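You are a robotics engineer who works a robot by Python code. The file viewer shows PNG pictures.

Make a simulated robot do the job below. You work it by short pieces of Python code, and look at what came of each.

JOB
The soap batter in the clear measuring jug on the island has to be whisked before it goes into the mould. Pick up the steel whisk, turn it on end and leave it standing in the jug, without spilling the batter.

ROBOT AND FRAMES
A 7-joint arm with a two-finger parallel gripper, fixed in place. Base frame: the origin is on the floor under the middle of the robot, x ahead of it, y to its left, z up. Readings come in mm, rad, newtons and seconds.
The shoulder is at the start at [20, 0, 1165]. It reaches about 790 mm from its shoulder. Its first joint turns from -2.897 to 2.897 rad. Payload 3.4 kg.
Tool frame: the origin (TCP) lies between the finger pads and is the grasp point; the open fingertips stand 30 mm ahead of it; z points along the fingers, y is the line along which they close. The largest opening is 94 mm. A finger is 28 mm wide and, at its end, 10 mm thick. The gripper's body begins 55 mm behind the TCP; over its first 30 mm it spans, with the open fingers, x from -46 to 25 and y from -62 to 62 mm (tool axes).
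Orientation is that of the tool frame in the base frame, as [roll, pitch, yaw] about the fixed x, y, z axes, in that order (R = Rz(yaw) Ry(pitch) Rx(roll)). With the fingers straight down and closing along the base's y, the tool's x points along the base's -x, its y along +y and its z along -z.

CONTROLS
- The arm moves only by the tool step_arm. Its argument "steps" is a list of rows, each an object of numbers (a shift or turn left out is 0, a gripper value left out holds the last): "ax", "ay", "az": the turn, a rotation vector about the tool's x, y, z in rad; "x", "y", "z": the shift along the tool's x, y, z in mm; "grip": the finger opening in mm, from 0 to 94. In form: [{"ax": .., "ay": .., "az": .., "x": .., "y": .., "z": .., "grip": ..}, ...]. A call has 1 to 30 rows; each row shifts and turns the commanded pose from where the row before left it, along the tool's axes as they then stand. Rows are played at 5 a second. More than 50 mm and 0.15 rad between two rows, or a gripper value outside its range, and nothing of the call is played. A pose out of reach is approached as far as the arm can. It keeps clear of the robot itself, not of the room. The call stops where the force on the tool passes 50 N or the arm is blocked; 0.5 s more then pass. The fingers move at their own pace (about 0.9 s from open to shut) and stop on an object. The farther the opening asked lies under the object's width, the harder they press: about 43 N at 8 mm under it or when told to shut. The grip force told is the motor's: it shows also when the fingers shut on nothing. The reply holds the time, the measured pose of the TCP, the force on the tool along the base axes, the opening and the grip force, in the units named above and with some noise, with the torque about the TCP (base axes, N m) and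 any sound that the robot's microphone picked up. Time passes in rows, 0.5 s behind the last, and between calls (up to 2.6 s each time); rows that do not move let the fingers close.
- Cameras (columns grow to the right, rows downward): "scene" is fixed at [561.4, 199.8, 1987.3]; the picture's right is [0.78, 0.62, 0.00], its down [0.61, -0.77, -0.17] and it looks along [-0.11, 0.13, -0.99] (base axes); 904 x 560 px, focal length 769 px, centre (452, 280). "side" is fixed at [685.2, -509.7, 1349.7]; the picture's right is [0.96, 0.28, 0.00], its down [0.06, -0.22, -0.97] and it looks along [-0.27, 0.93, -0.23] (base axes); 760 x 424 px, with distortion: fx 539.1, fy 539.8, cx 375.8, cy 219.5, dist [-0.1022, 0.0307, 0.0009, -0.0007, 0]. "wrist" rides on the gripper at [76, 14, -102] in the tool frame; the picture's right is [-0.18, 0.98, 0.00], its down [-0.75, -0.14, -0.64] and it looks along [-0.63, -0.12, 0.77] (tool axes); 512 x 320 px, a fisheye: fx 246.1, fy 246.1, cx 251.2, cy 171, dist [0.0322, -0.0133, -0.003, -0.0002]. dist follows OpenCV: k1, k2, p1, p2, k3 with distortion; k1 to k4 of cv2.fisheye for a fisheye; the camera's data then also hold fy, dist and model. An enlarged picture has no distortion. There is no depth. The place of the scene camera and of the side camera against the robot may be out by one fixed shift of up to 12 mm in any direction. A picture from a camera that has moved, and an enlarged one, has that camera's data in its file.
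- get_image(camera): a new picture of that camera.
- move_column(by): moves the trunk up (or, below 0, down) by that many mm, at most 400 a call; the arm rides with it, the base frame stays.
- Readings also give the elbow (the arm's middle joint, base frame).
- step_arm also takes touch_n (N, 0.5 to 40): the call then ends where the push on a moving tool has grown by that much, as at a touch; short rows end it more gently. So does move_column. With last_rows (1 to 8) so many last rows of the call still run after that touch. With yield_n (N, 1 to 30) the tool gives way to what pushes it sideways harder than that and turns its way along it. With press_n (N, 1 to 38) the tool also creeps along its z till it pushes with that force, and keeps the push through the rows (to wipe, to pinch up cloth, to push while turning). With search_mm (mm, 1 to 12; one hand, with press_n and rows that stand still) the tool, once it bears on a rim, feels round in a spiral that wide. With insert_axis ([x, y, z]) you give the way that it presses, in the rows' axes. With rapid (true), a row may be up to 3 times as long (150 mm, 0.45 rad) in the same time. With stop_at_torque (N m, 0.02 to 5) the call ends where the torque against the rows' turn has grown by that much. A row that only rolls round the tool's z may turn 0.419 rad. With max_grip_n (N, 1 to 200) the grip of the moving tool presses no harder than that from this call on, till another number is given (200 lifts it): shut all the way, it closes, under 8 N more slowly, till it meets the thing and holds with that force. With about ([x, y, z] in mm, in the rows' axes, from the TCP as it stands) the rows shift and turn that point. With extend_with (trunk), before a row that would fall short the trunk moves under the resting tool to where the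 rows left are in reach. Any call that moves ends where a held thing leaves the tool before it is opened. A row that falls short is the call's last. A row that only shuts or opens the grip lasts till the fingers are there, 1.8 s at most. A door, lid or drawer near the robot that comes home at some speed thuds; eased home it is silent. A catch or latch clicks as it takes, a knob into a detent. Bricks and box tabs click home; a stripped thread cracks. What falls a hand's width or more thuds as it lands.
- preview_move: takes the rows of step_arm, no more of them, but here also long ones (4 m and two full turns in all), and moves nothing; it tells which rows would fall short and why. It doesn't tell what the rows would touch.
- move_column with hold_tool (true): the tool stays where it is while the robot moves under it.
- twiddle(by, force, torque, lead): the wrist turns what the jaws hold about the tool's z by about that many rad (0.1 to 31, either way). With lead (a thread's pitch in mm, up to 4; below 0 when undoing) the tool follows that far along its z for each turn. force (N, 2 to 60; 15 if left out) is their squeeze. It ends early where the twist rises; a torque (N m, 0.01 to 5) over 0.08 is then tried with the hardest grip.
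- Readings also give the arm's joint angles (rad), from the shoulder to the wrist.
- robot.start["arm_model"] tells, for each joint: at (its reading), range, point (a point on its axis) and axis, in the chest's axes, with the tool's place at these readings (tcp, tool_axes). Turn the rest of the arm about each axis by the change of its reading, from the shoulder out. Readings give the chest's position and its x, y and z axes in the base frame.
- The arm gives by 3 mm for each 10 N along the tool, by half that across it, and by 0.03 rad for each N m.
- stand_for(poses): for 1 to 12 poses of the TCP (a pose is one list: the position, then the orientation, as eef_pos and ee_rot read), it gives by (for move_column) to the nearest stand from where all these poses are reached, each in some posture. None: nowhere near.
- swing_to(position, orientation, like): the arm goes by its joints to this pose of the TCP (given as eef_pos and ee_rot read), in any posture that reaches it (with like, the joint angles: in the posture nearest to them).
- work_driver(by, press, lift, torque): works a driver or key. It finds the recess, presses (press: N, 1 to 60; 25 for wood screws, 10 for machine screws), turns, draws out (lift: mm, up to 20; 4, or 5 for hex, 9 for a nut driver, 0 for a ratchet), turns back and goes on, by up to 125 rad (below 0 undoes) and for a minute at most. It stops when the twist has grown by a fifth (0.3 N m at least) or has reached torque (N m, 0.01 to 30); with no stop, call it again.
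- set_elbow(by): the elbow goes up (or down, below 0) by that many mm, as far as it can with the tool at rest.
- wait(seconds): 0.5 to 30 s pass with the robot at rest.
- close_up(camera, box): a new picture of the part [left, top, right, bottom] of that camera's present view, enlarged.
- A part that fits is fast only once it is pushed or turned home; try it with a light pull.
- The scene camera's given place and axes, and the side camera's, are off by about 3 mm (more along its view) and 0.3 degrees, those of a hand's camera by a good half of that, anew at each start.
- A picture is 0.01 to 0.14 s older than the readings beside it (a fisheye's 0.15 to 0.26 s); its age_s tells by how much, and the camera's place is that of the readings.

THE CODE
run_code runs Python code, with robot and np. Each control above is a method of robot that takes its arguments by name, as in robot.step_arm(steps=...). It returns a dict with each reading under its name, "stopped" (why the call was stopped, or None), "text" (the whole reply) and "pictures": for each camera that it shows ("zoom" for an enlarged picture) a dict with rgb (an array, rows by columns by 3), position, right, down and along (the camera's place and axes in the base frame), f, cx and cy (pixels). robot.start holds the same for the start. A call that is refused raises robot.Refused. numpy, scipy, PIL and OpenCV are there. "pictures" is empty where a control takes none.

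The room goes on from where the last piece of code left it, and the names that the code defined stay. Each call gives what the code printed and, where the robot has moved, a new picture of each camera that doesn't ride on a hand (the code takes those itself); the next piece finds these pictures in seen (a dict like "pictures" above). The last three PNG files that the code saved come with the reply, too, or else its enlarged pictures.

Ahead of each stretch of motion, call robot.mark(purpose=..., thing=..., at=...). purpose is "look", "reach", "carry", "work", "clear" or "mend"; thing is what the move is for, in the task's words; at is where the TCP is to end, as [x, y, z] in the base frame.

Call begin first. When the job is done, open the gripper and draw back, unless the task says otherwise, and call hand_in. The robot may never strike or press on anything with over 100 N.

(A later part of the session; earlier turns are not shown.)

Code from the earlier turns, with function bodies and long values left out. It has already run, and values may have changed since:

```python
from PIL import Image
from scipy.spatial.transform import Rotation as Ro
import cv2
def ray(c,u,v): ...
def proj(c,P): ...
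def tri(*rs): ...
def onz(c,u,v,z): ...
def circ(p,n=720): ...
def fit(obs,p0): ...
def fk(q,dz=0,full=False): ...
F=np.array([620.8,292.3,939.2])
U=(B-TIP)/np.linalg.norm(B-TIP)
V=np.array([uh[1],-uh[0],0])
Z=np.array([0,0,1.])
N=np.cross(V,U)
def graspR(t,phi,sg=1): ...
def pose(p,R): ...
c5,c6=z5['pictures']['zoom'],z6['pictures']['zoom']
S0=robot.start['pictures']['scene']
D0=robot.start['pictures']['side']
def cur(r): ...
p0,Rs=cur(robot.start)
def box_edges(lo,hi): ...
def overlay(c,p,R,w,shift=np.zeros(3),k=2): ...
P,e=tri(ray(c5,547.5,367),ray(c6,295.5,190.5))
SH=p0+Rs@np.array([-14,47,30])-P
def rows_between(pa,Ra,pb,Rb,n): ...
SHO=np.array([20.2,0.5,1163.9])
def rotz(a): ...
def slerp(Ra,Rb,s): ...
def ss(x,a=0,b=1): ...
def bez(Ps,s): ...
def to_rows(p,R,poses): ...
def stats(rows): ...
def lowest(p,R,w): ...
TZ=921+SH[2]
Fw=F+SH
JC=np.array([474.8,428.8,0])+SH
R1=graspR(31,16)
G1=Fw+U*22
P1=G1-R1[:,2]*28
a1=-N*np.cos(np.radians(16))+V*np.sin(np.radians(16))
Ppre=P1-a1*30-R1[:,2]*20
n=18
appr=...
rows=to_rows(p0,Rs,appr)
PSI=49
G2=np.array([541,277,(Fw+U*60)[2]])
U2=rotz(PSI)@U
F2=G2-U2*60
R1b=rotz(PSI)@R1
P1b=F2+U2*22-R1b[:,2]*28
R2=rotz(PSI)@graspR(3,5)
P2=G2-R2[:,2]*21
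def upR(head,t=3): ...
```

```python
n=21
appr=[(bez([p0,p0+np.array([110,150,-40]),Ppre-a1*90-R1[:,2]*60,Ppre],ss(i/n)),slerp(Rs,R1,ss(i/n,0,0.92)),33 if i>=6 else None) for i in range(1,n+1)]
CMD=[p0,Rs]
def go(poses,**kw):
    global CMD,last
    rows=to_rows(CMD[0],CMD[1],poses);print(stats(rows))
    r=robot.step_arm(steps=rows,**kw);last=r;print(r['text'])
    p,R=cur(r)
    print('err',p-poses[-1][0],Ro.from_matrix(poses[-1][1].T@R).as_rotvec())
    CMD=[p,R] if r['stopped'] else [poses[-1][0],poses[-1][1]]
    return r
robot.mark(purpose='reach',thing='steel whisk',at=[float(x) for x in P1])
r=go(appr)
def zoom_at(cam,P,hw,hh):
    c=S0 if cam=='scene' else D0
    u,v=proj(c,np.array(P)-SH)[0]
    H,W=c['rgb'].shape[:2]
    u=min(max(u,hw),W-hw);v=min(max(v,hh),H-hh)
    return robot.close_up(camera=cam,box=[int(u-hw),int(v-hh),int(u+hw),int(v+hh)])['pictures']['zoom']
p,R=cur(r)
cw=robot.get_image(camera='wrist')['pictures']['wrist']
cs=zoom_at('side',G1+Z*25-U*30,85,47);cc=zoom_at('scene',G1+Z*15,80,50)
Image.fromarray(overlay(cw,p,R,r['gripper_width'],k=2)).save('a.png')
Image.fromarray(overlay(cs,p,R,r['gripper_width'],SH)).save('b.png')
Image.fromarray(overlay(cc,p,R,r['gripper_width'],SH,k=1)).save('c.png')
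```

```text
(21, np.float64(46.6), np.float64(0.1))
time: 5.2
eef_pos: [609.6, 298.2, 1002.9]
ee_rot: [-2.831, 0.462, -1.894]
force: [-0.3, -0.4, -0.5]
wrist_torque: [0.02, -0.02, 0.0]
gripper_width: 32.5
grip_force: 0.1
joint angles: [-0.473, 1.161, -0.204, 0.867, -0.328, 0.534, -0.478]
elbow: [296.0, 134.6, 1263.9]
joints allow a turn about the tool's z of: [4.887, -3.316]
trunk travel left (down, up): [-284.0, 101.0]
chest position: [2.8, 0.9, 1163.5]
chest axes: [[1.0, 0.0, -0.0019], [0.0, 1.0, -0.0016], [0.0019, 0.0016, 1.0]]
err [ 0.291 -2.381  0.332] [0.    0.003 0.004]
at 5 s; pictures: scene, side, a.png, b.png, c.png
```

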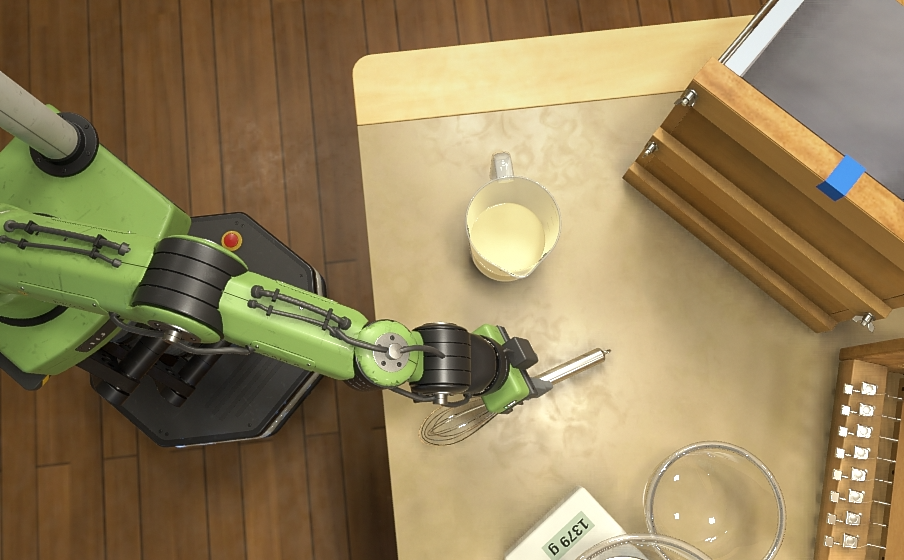

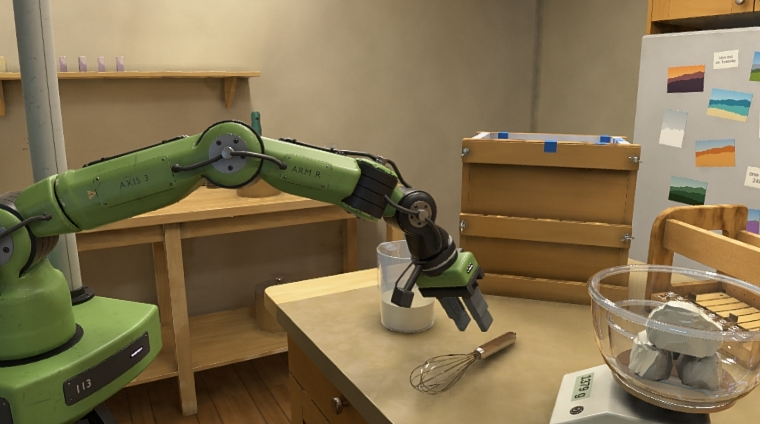

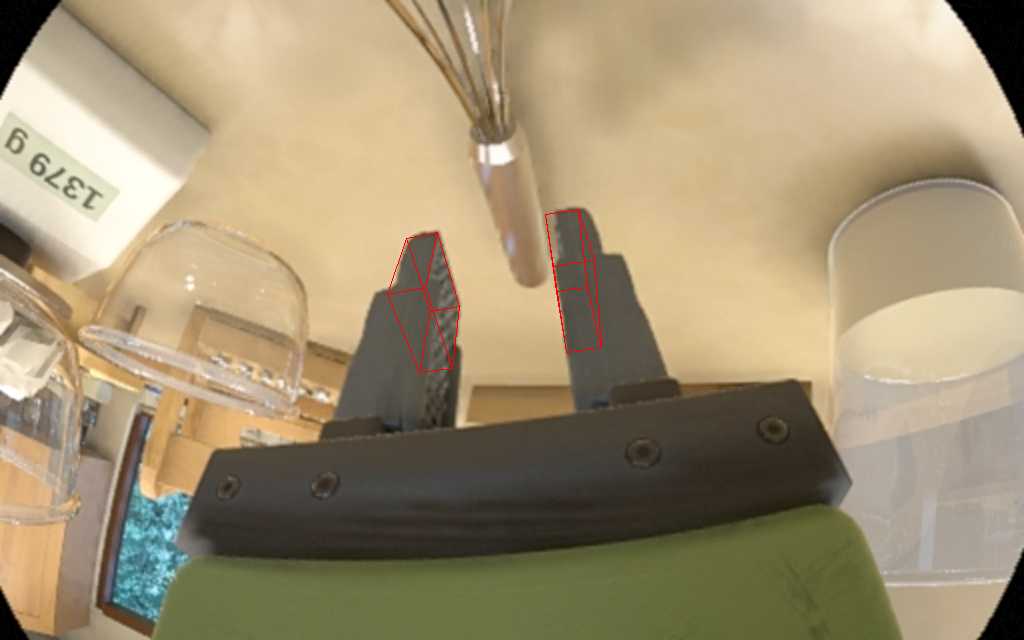

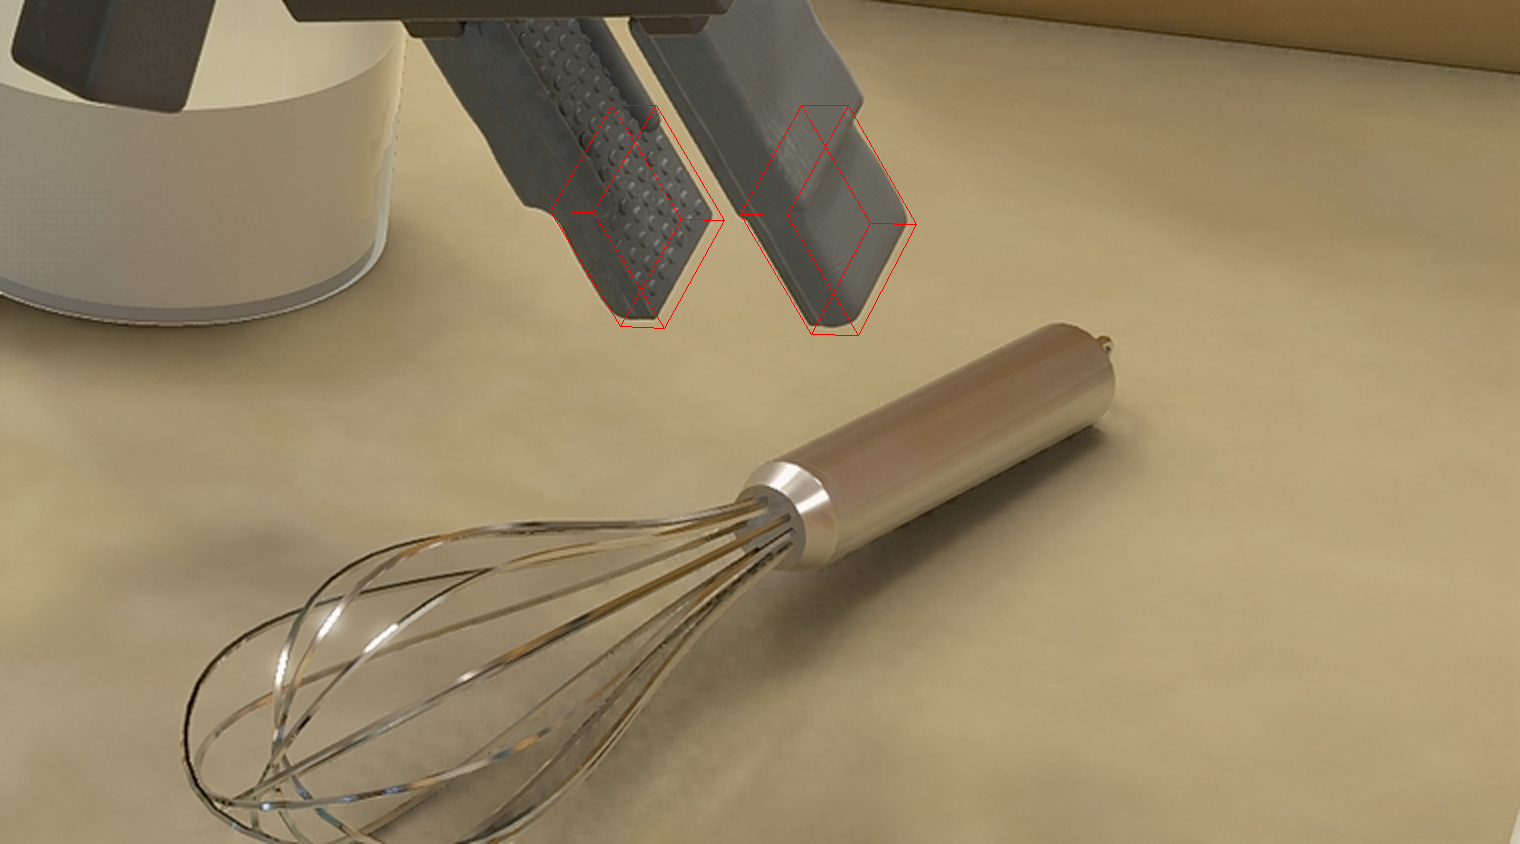

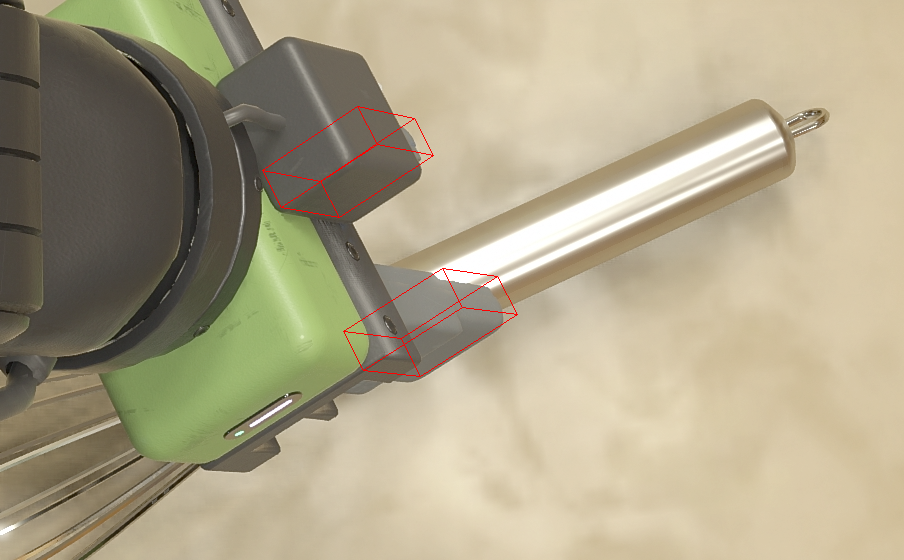

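```python
g=robot.get_image(camera='wrist');print(g['text'],g.keys());cw=g['pictures']['wrist']
print(cw['position'],p+R@np.array([76,14,-102]))
zw=robot.close_up(camera='wrist',box=[170,30,330,170])['pictures']['zoom']
def draw_whisk(im,c,Fp,u,k=1,shift=np.zeros(3),col=(0,255,0)):
    e1=np.cross(u,[0.3,0.2,1]);e1/=np.linalg.norm(e1);e2=np.cross(u,e1);t=np.linspace(0,2*np.pi,60)
    for s,rad in [(0,7.5),(6,11),(110,11),(-147,2),(-115,28)]:
        Q=Fp+u*s+rad*(np.outer(np.cos(t),e1)+np.outer(np.sin(t),e2))-shift
        if np.min((Q-c['position'])@c['along'])<20: continue
        cv2.polylines(im,[np.round(proj(c,Q)*k).astype(np.int32)],True,col,1)
    return im
SH2=SH+np.array([1.2,2.2,-1.8])
im=overlay(zw,p,R,32.5,k=2);draw_whisk(im,zw,Fw,U,2);draw_whisk(im,zw,Fw-SH+SH2,U,2,col=(0,0,255));Image.fromarray(im).save('a.png')
cs2=zoom_at('side',p-R[:,2]*70,130,75)
im=overlay(cs2,p,R,32.5,SH2);draw_whisk(im,cs2,Fw,U,2,SH)
q=proj(cs2,cw['position']-SH2)[0]*2;cv2.circle(im,(int(q[0]),int(q[1])),4,(255,0,0),-1);print(q,np.linalg.norm(cw['position']-cs2['position'])/cs2['f']/2)
Image.fromarray(im).save('b.png')
im=overlay(cc,p,R,32.5,SH2,k=1);draw_whisk(im,cc,Fw,U,1,SH);Image.fromarray(im).save('c.png')
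```

```text
taken dict_keys(['stopped', 'text', 'taken', 'pictures'])
[ 530.8  208.2 1051.7] [ 532.65   208.585 1052.131]
[517.896 519.684] 0.26655886566481346
at 5 s; pictures: a.png, b.png, c.png
```

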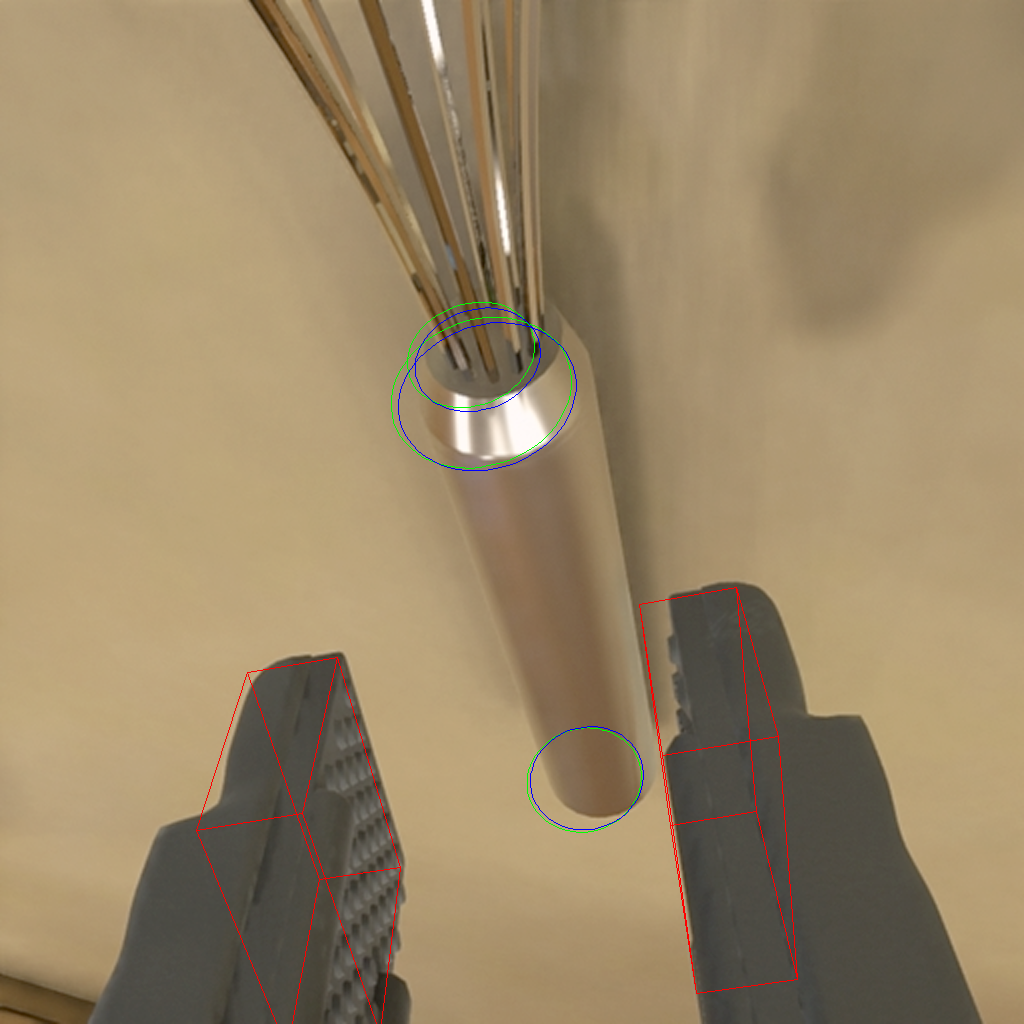

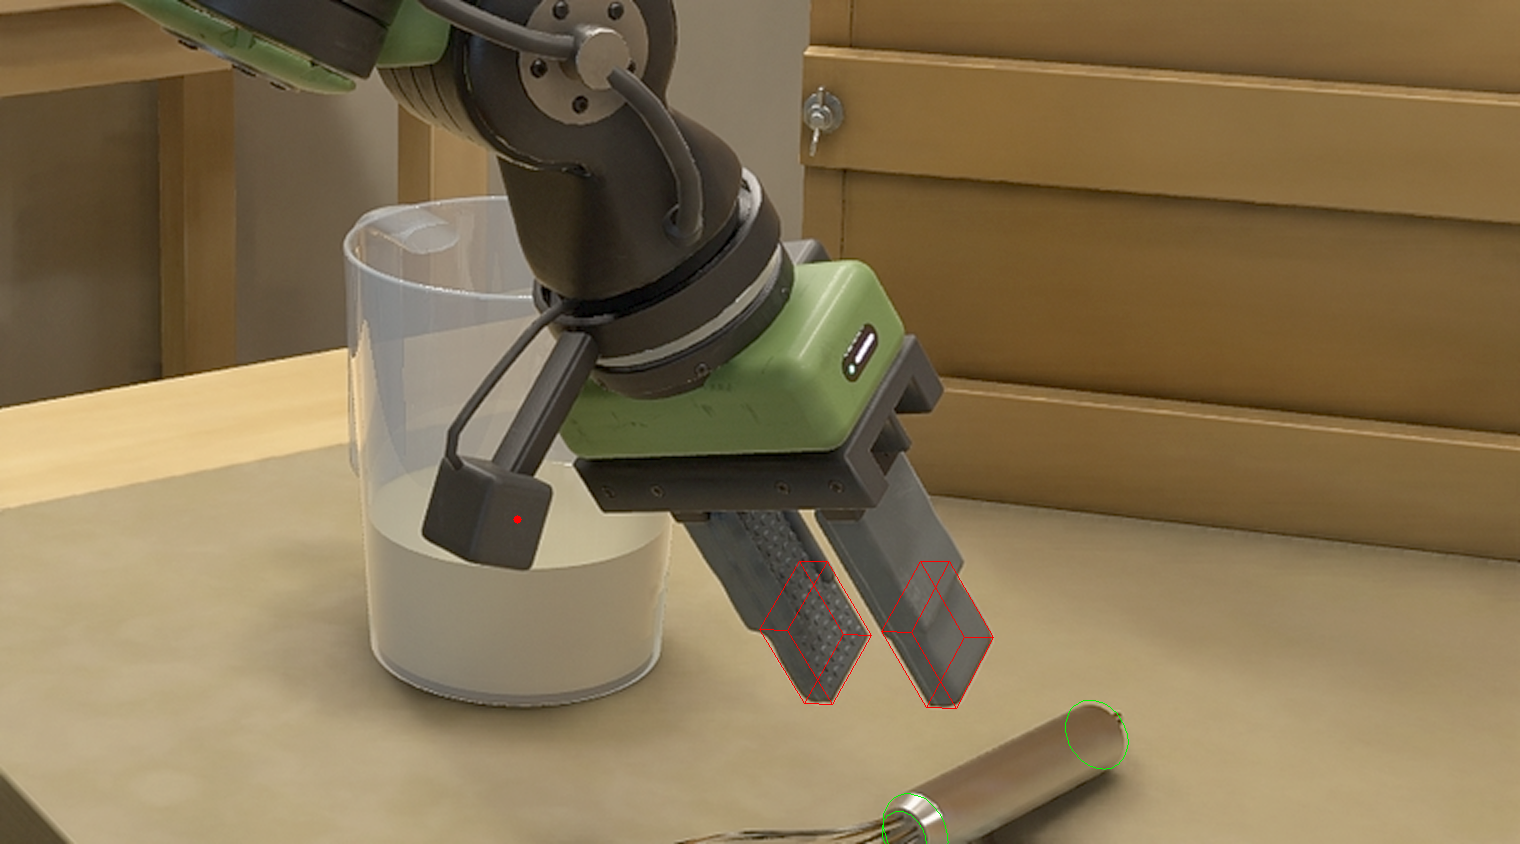

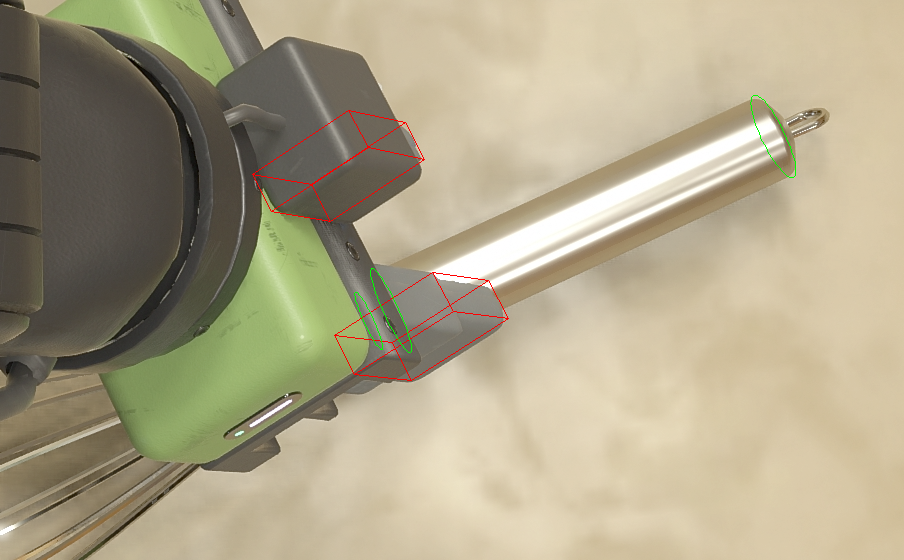

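```python
dS=SH2-SH;SH=SH2.copy();Fw=Fw+dS;TZ+=dS[2];JC=JC+dS
G1=Fw+U*22;P1=G1-R1[:,2]*28-a1*0.5
CMD=[p.copy(),slerp(R1,R,0.5)]
pa=CMD[0].copy();n=8
desc=[(bez([pa,P1-a1*22,P1],np.sin(i/n*np.pi/2)),R1) for i in range(1,n+1)]
print(robot.preview_move(steps=to_rows(*CMD,desc))['text'])
robot.mark(purpose='reach',thing='steel whisk',at=[float(x) for x in P1])
r=go(desc,touch_n=4)
p,R=cur(r)
if np.linalg.norm(p-P1)<3.5:
    r=go([(CMD[0],CMD[1],12)])
p,R=cur(r)
def look3(P,r):
    global cw,cs,cc
    p,R=cur(r)
    cw=robot.get_image(camera='wrist')['pictures']['wrist']
    cs=zoom_at('side',P,85,47);cc=zoom_at('scene',P,120,75)
    Image.fromarray(cw['rgb']).resize((1024,640)).save('a.png')
    Image.fromarray(overlay(cs,p,R,r['gripper_width'],SH)).save('b.png')
    Image.fromarray(cc['rgb']).save('c.png')
look3(G1+Z*20-U*30,r)
```

```text
every row is in reach
(8, np.float64(11.3), np.float64(0.002))
time: 7.8
eef_pos: [624.0, 304.7, 955.0]
ee_rot: [-2.828, 0.468, -1.885]
force: [0.3, -0.4, 0.2]
wrist_torque: [0.0, -0.02, 0.0]
gripper_width: 32.5
grip_force: 0.0
joint angles: [-0.443, 1.339, -0.164, 0.651, -0.305, 0.569, -0.489]
elbow: [312.3, 137.2, 1204.9]
joints allow a turn about the tool's z of: [4.538, -2.967]
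trunk travel left (down, up): [-284.0, 101.0]
chest position: [3.1, 1.0, 1163.5]
chest axes: [[1.0, 0.0, -0.0022], [0.0, 1.0, -0.0017], [0.0022, 0.0017, 1.0]]
err [-1.524  0.876 -0.434] [-0.001 -0.005 -0.002]
(1, np.float64(0.0), np.float64(0.0))
time: 8.6
eef_pos: [624.0, 304.6, 954.8]
ee_rot: [-2.827, 0.465, -1.883]
force: [-0.6, 0.8, 0.8]
mean force: [0.0, -0.07, 0.16]
wrist_torque: [0.02, -0.02, -0.01]
gripper_width: 19.7
grip_force: 34.7
joint angles: [-0.443, 1.34, -0.164, 0.646, -0.305, 0.574, -0.489]
elbow: [312.3, 137.2, 1204.9]
joints allow a turn about the tool's z of: [4.538, -2.967]
trunk travel left (down, up): [-284.0, 101.0]
chest position: [3.0, 1.0, 1163.5]
chest axes: [[1.0, 0.0, -0.0021], [0.0, 1.0, -0.0016], [0.0021, 0.0016, 1.0]]
err [-1.524  0.776 -0.634] [-0.001 -0.003 -0.005]
at 9 s; pictures: scene, side, a.png, b.png, c.png
```

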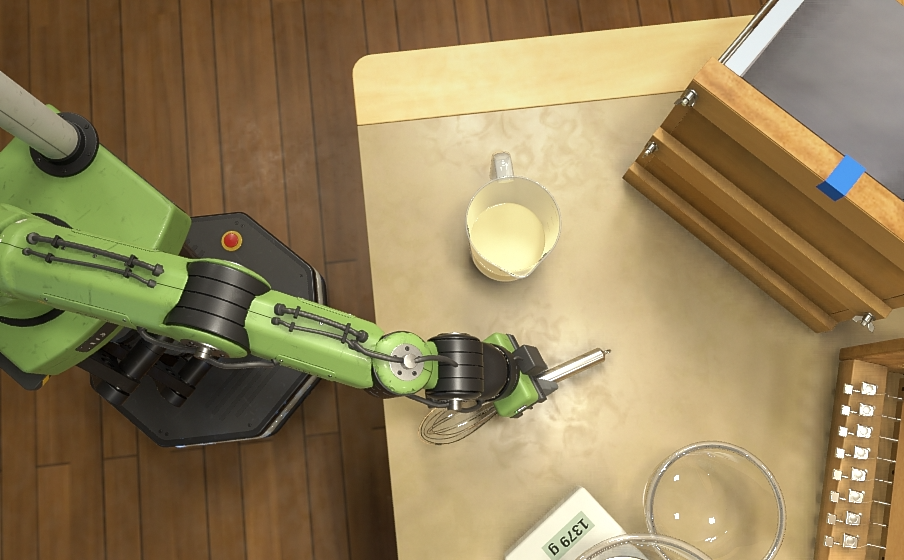

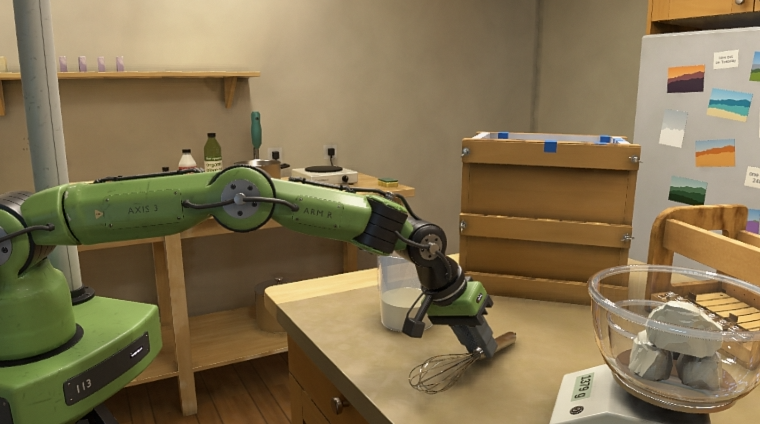

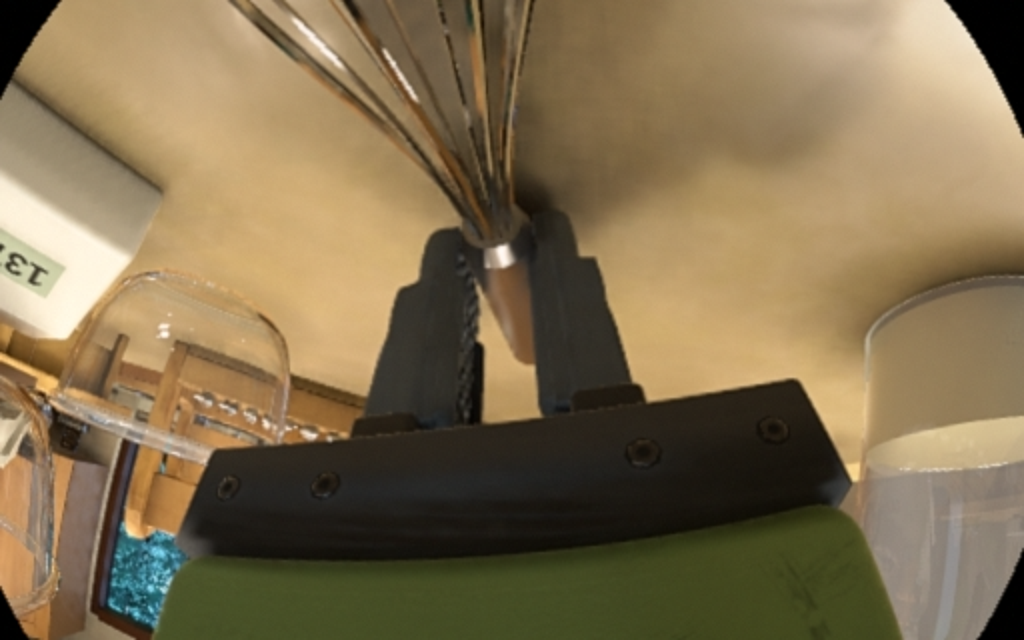

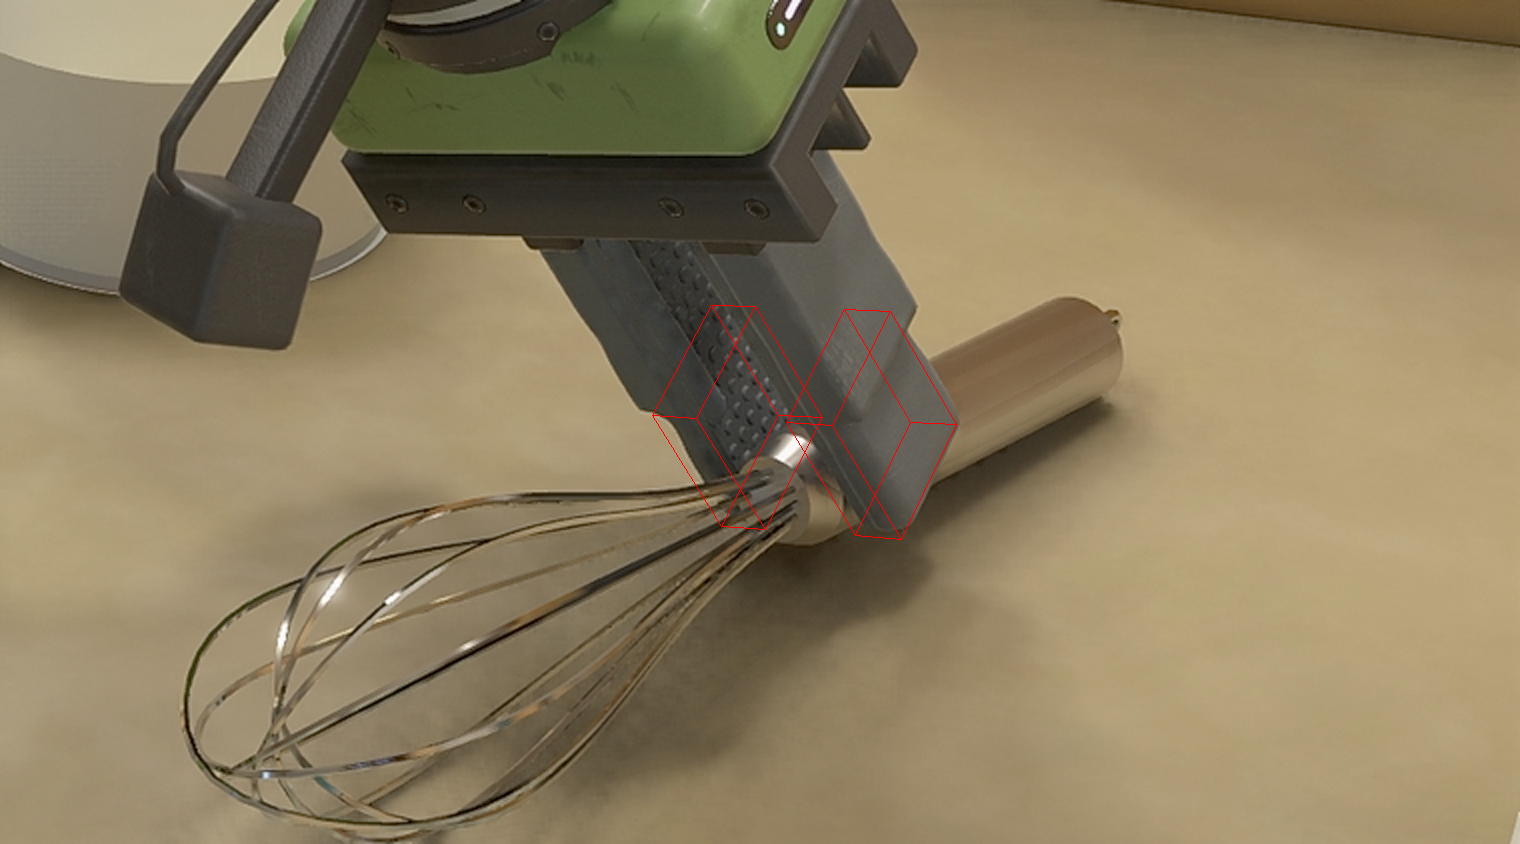

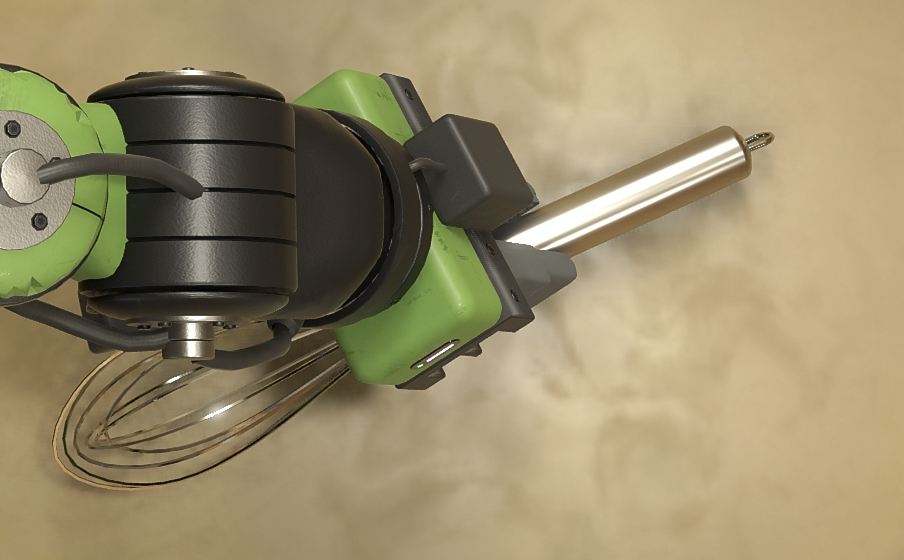

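```python
Pg,Rg=cur(r)
G2=np.array([541,277,(Fw+U*60)[2]]);U2=rotz(PSI)@U;F2=G2-U2*60
G1b=F2+U2*22
off=R1.T@(CMD[0]-G1)
n=13;car=[]
for i in range(1,n+1):
    x=i/n;s=ss(x,0.03,0.93)
    Ri=rotz(PSI*s)@R1;Gi=G1*(1-s)+G1b*s+Z*16*np.sin(np.pi*(x+0.13*np.sin(np.pi*x)))
    car.append((Gi+Ri@off,Ri))
print([round(c[0][2]-CMD[0][2],1) for c in car],stats(to_rows(*CMD,car)))
pv=robot.preview_move(steps=to_rows(*CMD,car))['text'];print(pv)
if pv.startswith('every'):
    robot.mark(purpose='carry',thing='steel whisk',at=[float(x) for x in car[-1][0]])
    r=go(car)
    look3(G1b+Z*20-U2*30,r)
```

```text
[np.float64(5.3), np.float64(10.0), np.float64(13.4), np.float64(15.4), np.float64(16.0), np.float64(15.4), np.float64(13.8), np.float64(11.8), np.float64(9.4), np.float64(7.0), np.float64(4.6), np.float64(2.3), np.float64(0.0)] (13, np.float64(13.5), np.float64(0.109))
every row is in reach
(13, np.float64(13.5), np.float64(0.109))
time: 11.6
eef_pos: [553.3, 227.8, 955.8]
ee_rot: [-2.825, 0.461, -1.029]
force: [-0.3, 0.5, 1.8]
wrist_torque: [-0.05, -0.06, 0.02]
gripper_width: 19.7
grip_force: 34.3
joint angles: [-0.185, 1.279, -0.209, 0.817, -0.969, 0.614, -1.14]
elbow: [331.8, 49.7, 1220.4]
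joints allow a turn about the tool's z of: [6.109, -2.269]
trunk travel left (down, up): [-284.0, 101.0]
chest position: [2.9, 0.4, 1163.5]
chest axes: [[1.0, 0.0, -0.002], [0.0, 1.0, -0.0011], [0.002, 0.0011, 1.0]]
err [-0.25   0.742  0.366] [ 0.002  0.001 -0.005]
at 12 s; pictures: scene, side, a.png, b.png, c.png
```

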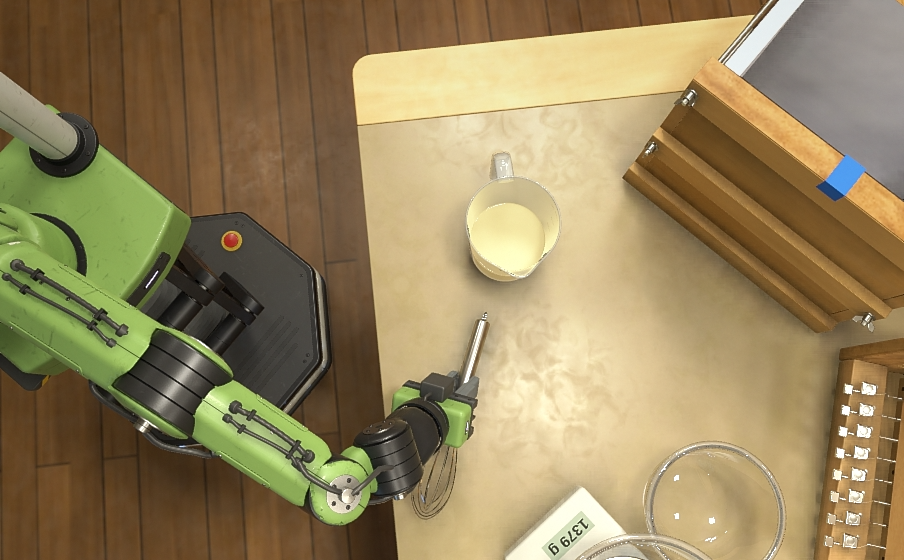

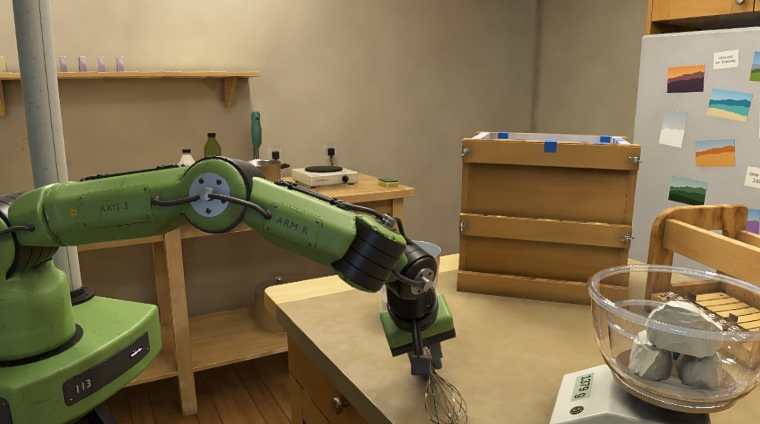

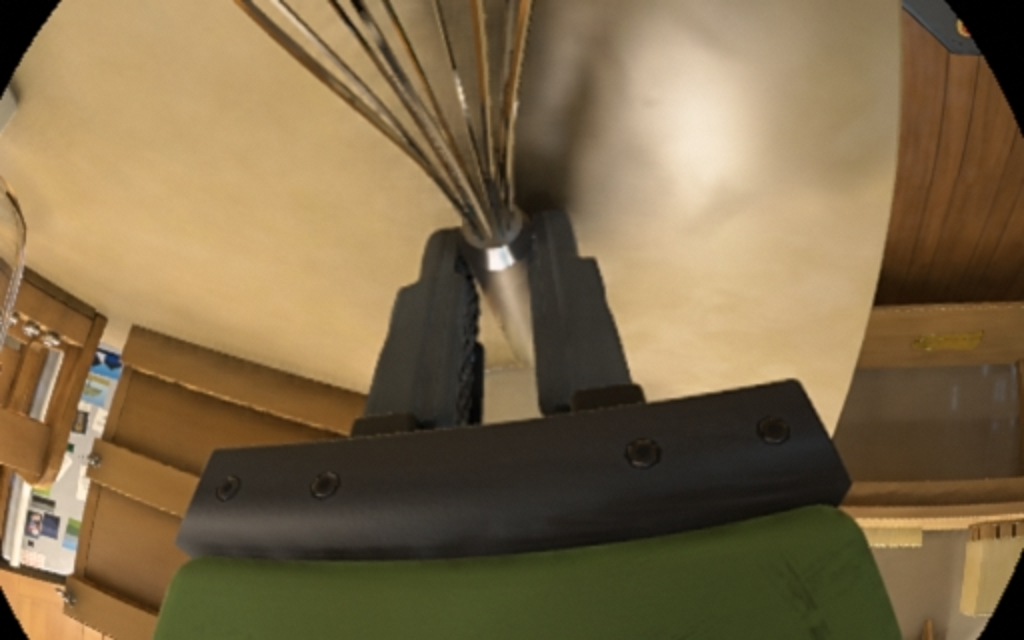

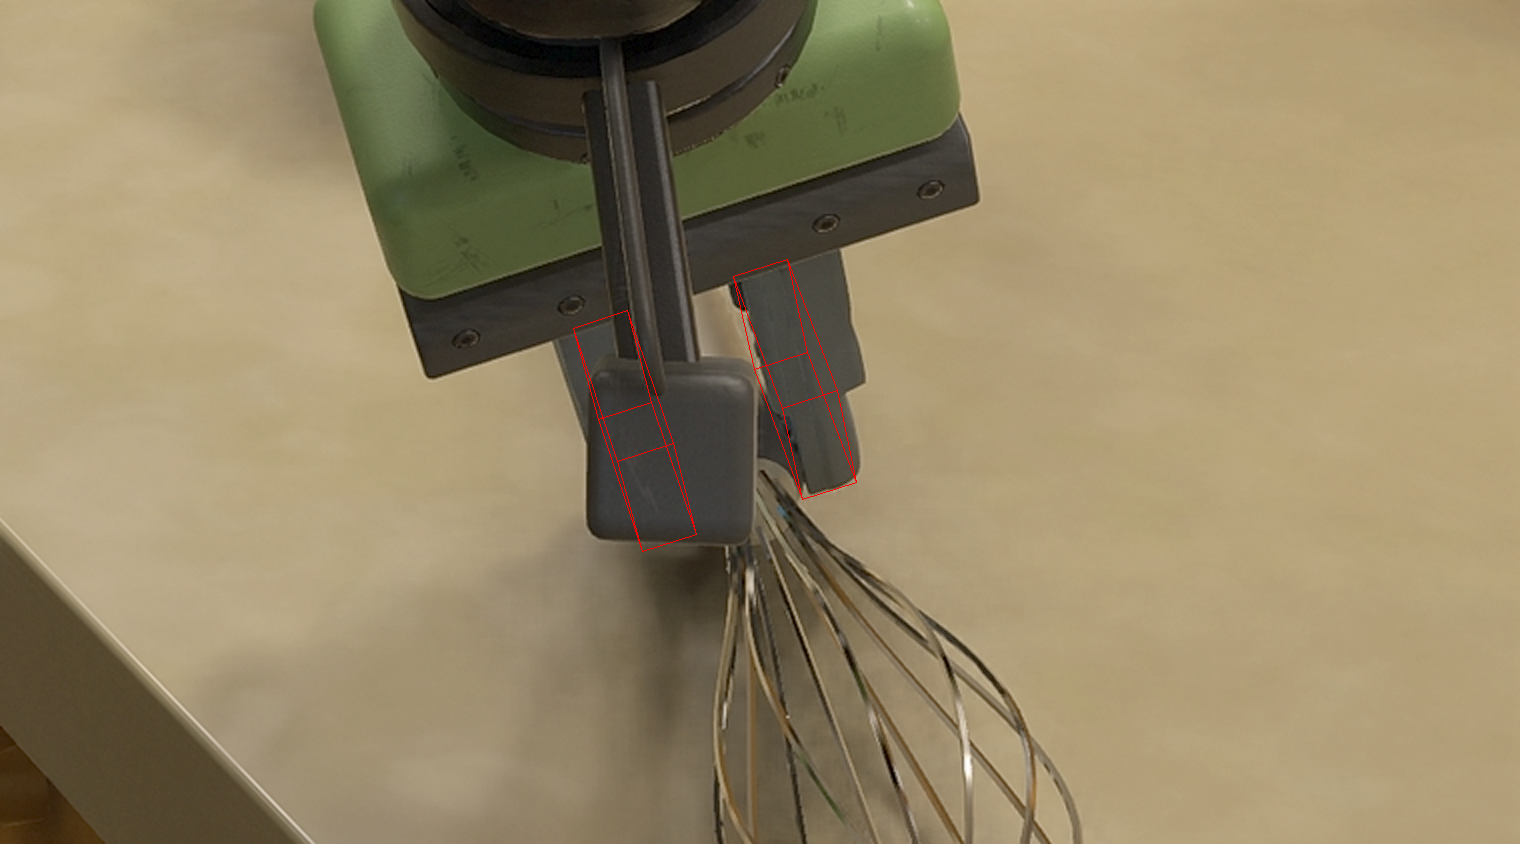

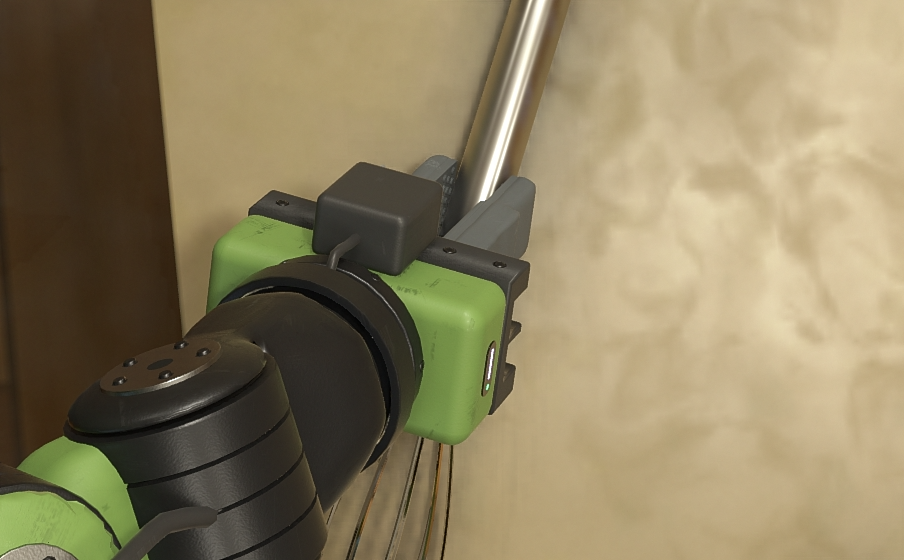

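```python
n=9;sw=[(CMD[0],CMD[1],31)]
for i in range(1,n+1):
    s=ss(i/n);t=31+(3-31)*s;ph=16+(5-16)*s
    Ri=rotz(PSI)@graspR(t,ph)
    e=9.4+(9.8-9.4)*s-1.5*np.sin(np.pi*i/n)
    d=(e-14*np.sin(np.radians(t)))/np.cos(np.radians(t))
    w=None if i<4 else 35
    sw.append((F2+U2*(22+38*s)-Ri[:,2]*(30-d),Ri,w))
print([round(lowest(a[0],a[1],a[2] or 31)-TZ,1) for a in sw],[round(np.linalg.norm(a[0]-205*a[1][:,2]-SHO)) for a in sw],stats(to_rows(*CMD,sw)))
pv=robot.preview_move(steps=to_rows(*CMD,sw))['text'];print(pv)
if pv.startswith('every'):
    robot.mark(purpose='reach',thing='steel whisk',at=[float(x) for x in sw[-1][0]])
    r=go(sw)
    look3(G2+Z*20-U2*30,r)
```

```text
[np.float64(1.5), np.float64(1.1), np.float64(1.7), np.float64(2.3), np.float64(2.4), np.float64(2.9), np.float64(3.1), np.float64(3.1), np.float64(2.9), np.float64(2.4)] [538, 538, 539, 540, 544, 549, 556, 563, 568, 570] (10, np.float64(8.7), np.float64(0.087))
every row is in reach
(10, np.float64(8.7), np.float64(0.087))
time: 14.3
eef_pos: [540.8, 277.8, 950.1]
ee_rot: [-3.055, 0.003, -1.19]
force: [-0.2, -0.6, -0.8]
wrist_torque: [0.01, 0.0, 0.01]
gripper_width: 34.8
grip_force: 0.0
joint angles: [-0.48, 1.351, -0.243, 0.52, -0.56, 1.121, -0.988]
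elbow: [306.8, 139.5, 1201.2]
joints allow a turn about the tool's z of: [5.061, -2.094]
trunk travel left (down, up): [-284.0, 101.0]
chest position: [3.1, 1.0, 1163.5]
chest axes: [[1.0, 0.0, -0.0021], [0.0, 1.0, -0.0017], [0.0021, 0.0017, 1.0]]
err [1.51  1.427 0.216] [-0.001 -0.006  0.002]
at 14 s; pictures: scene, side, a.png, b.png, c.png
```

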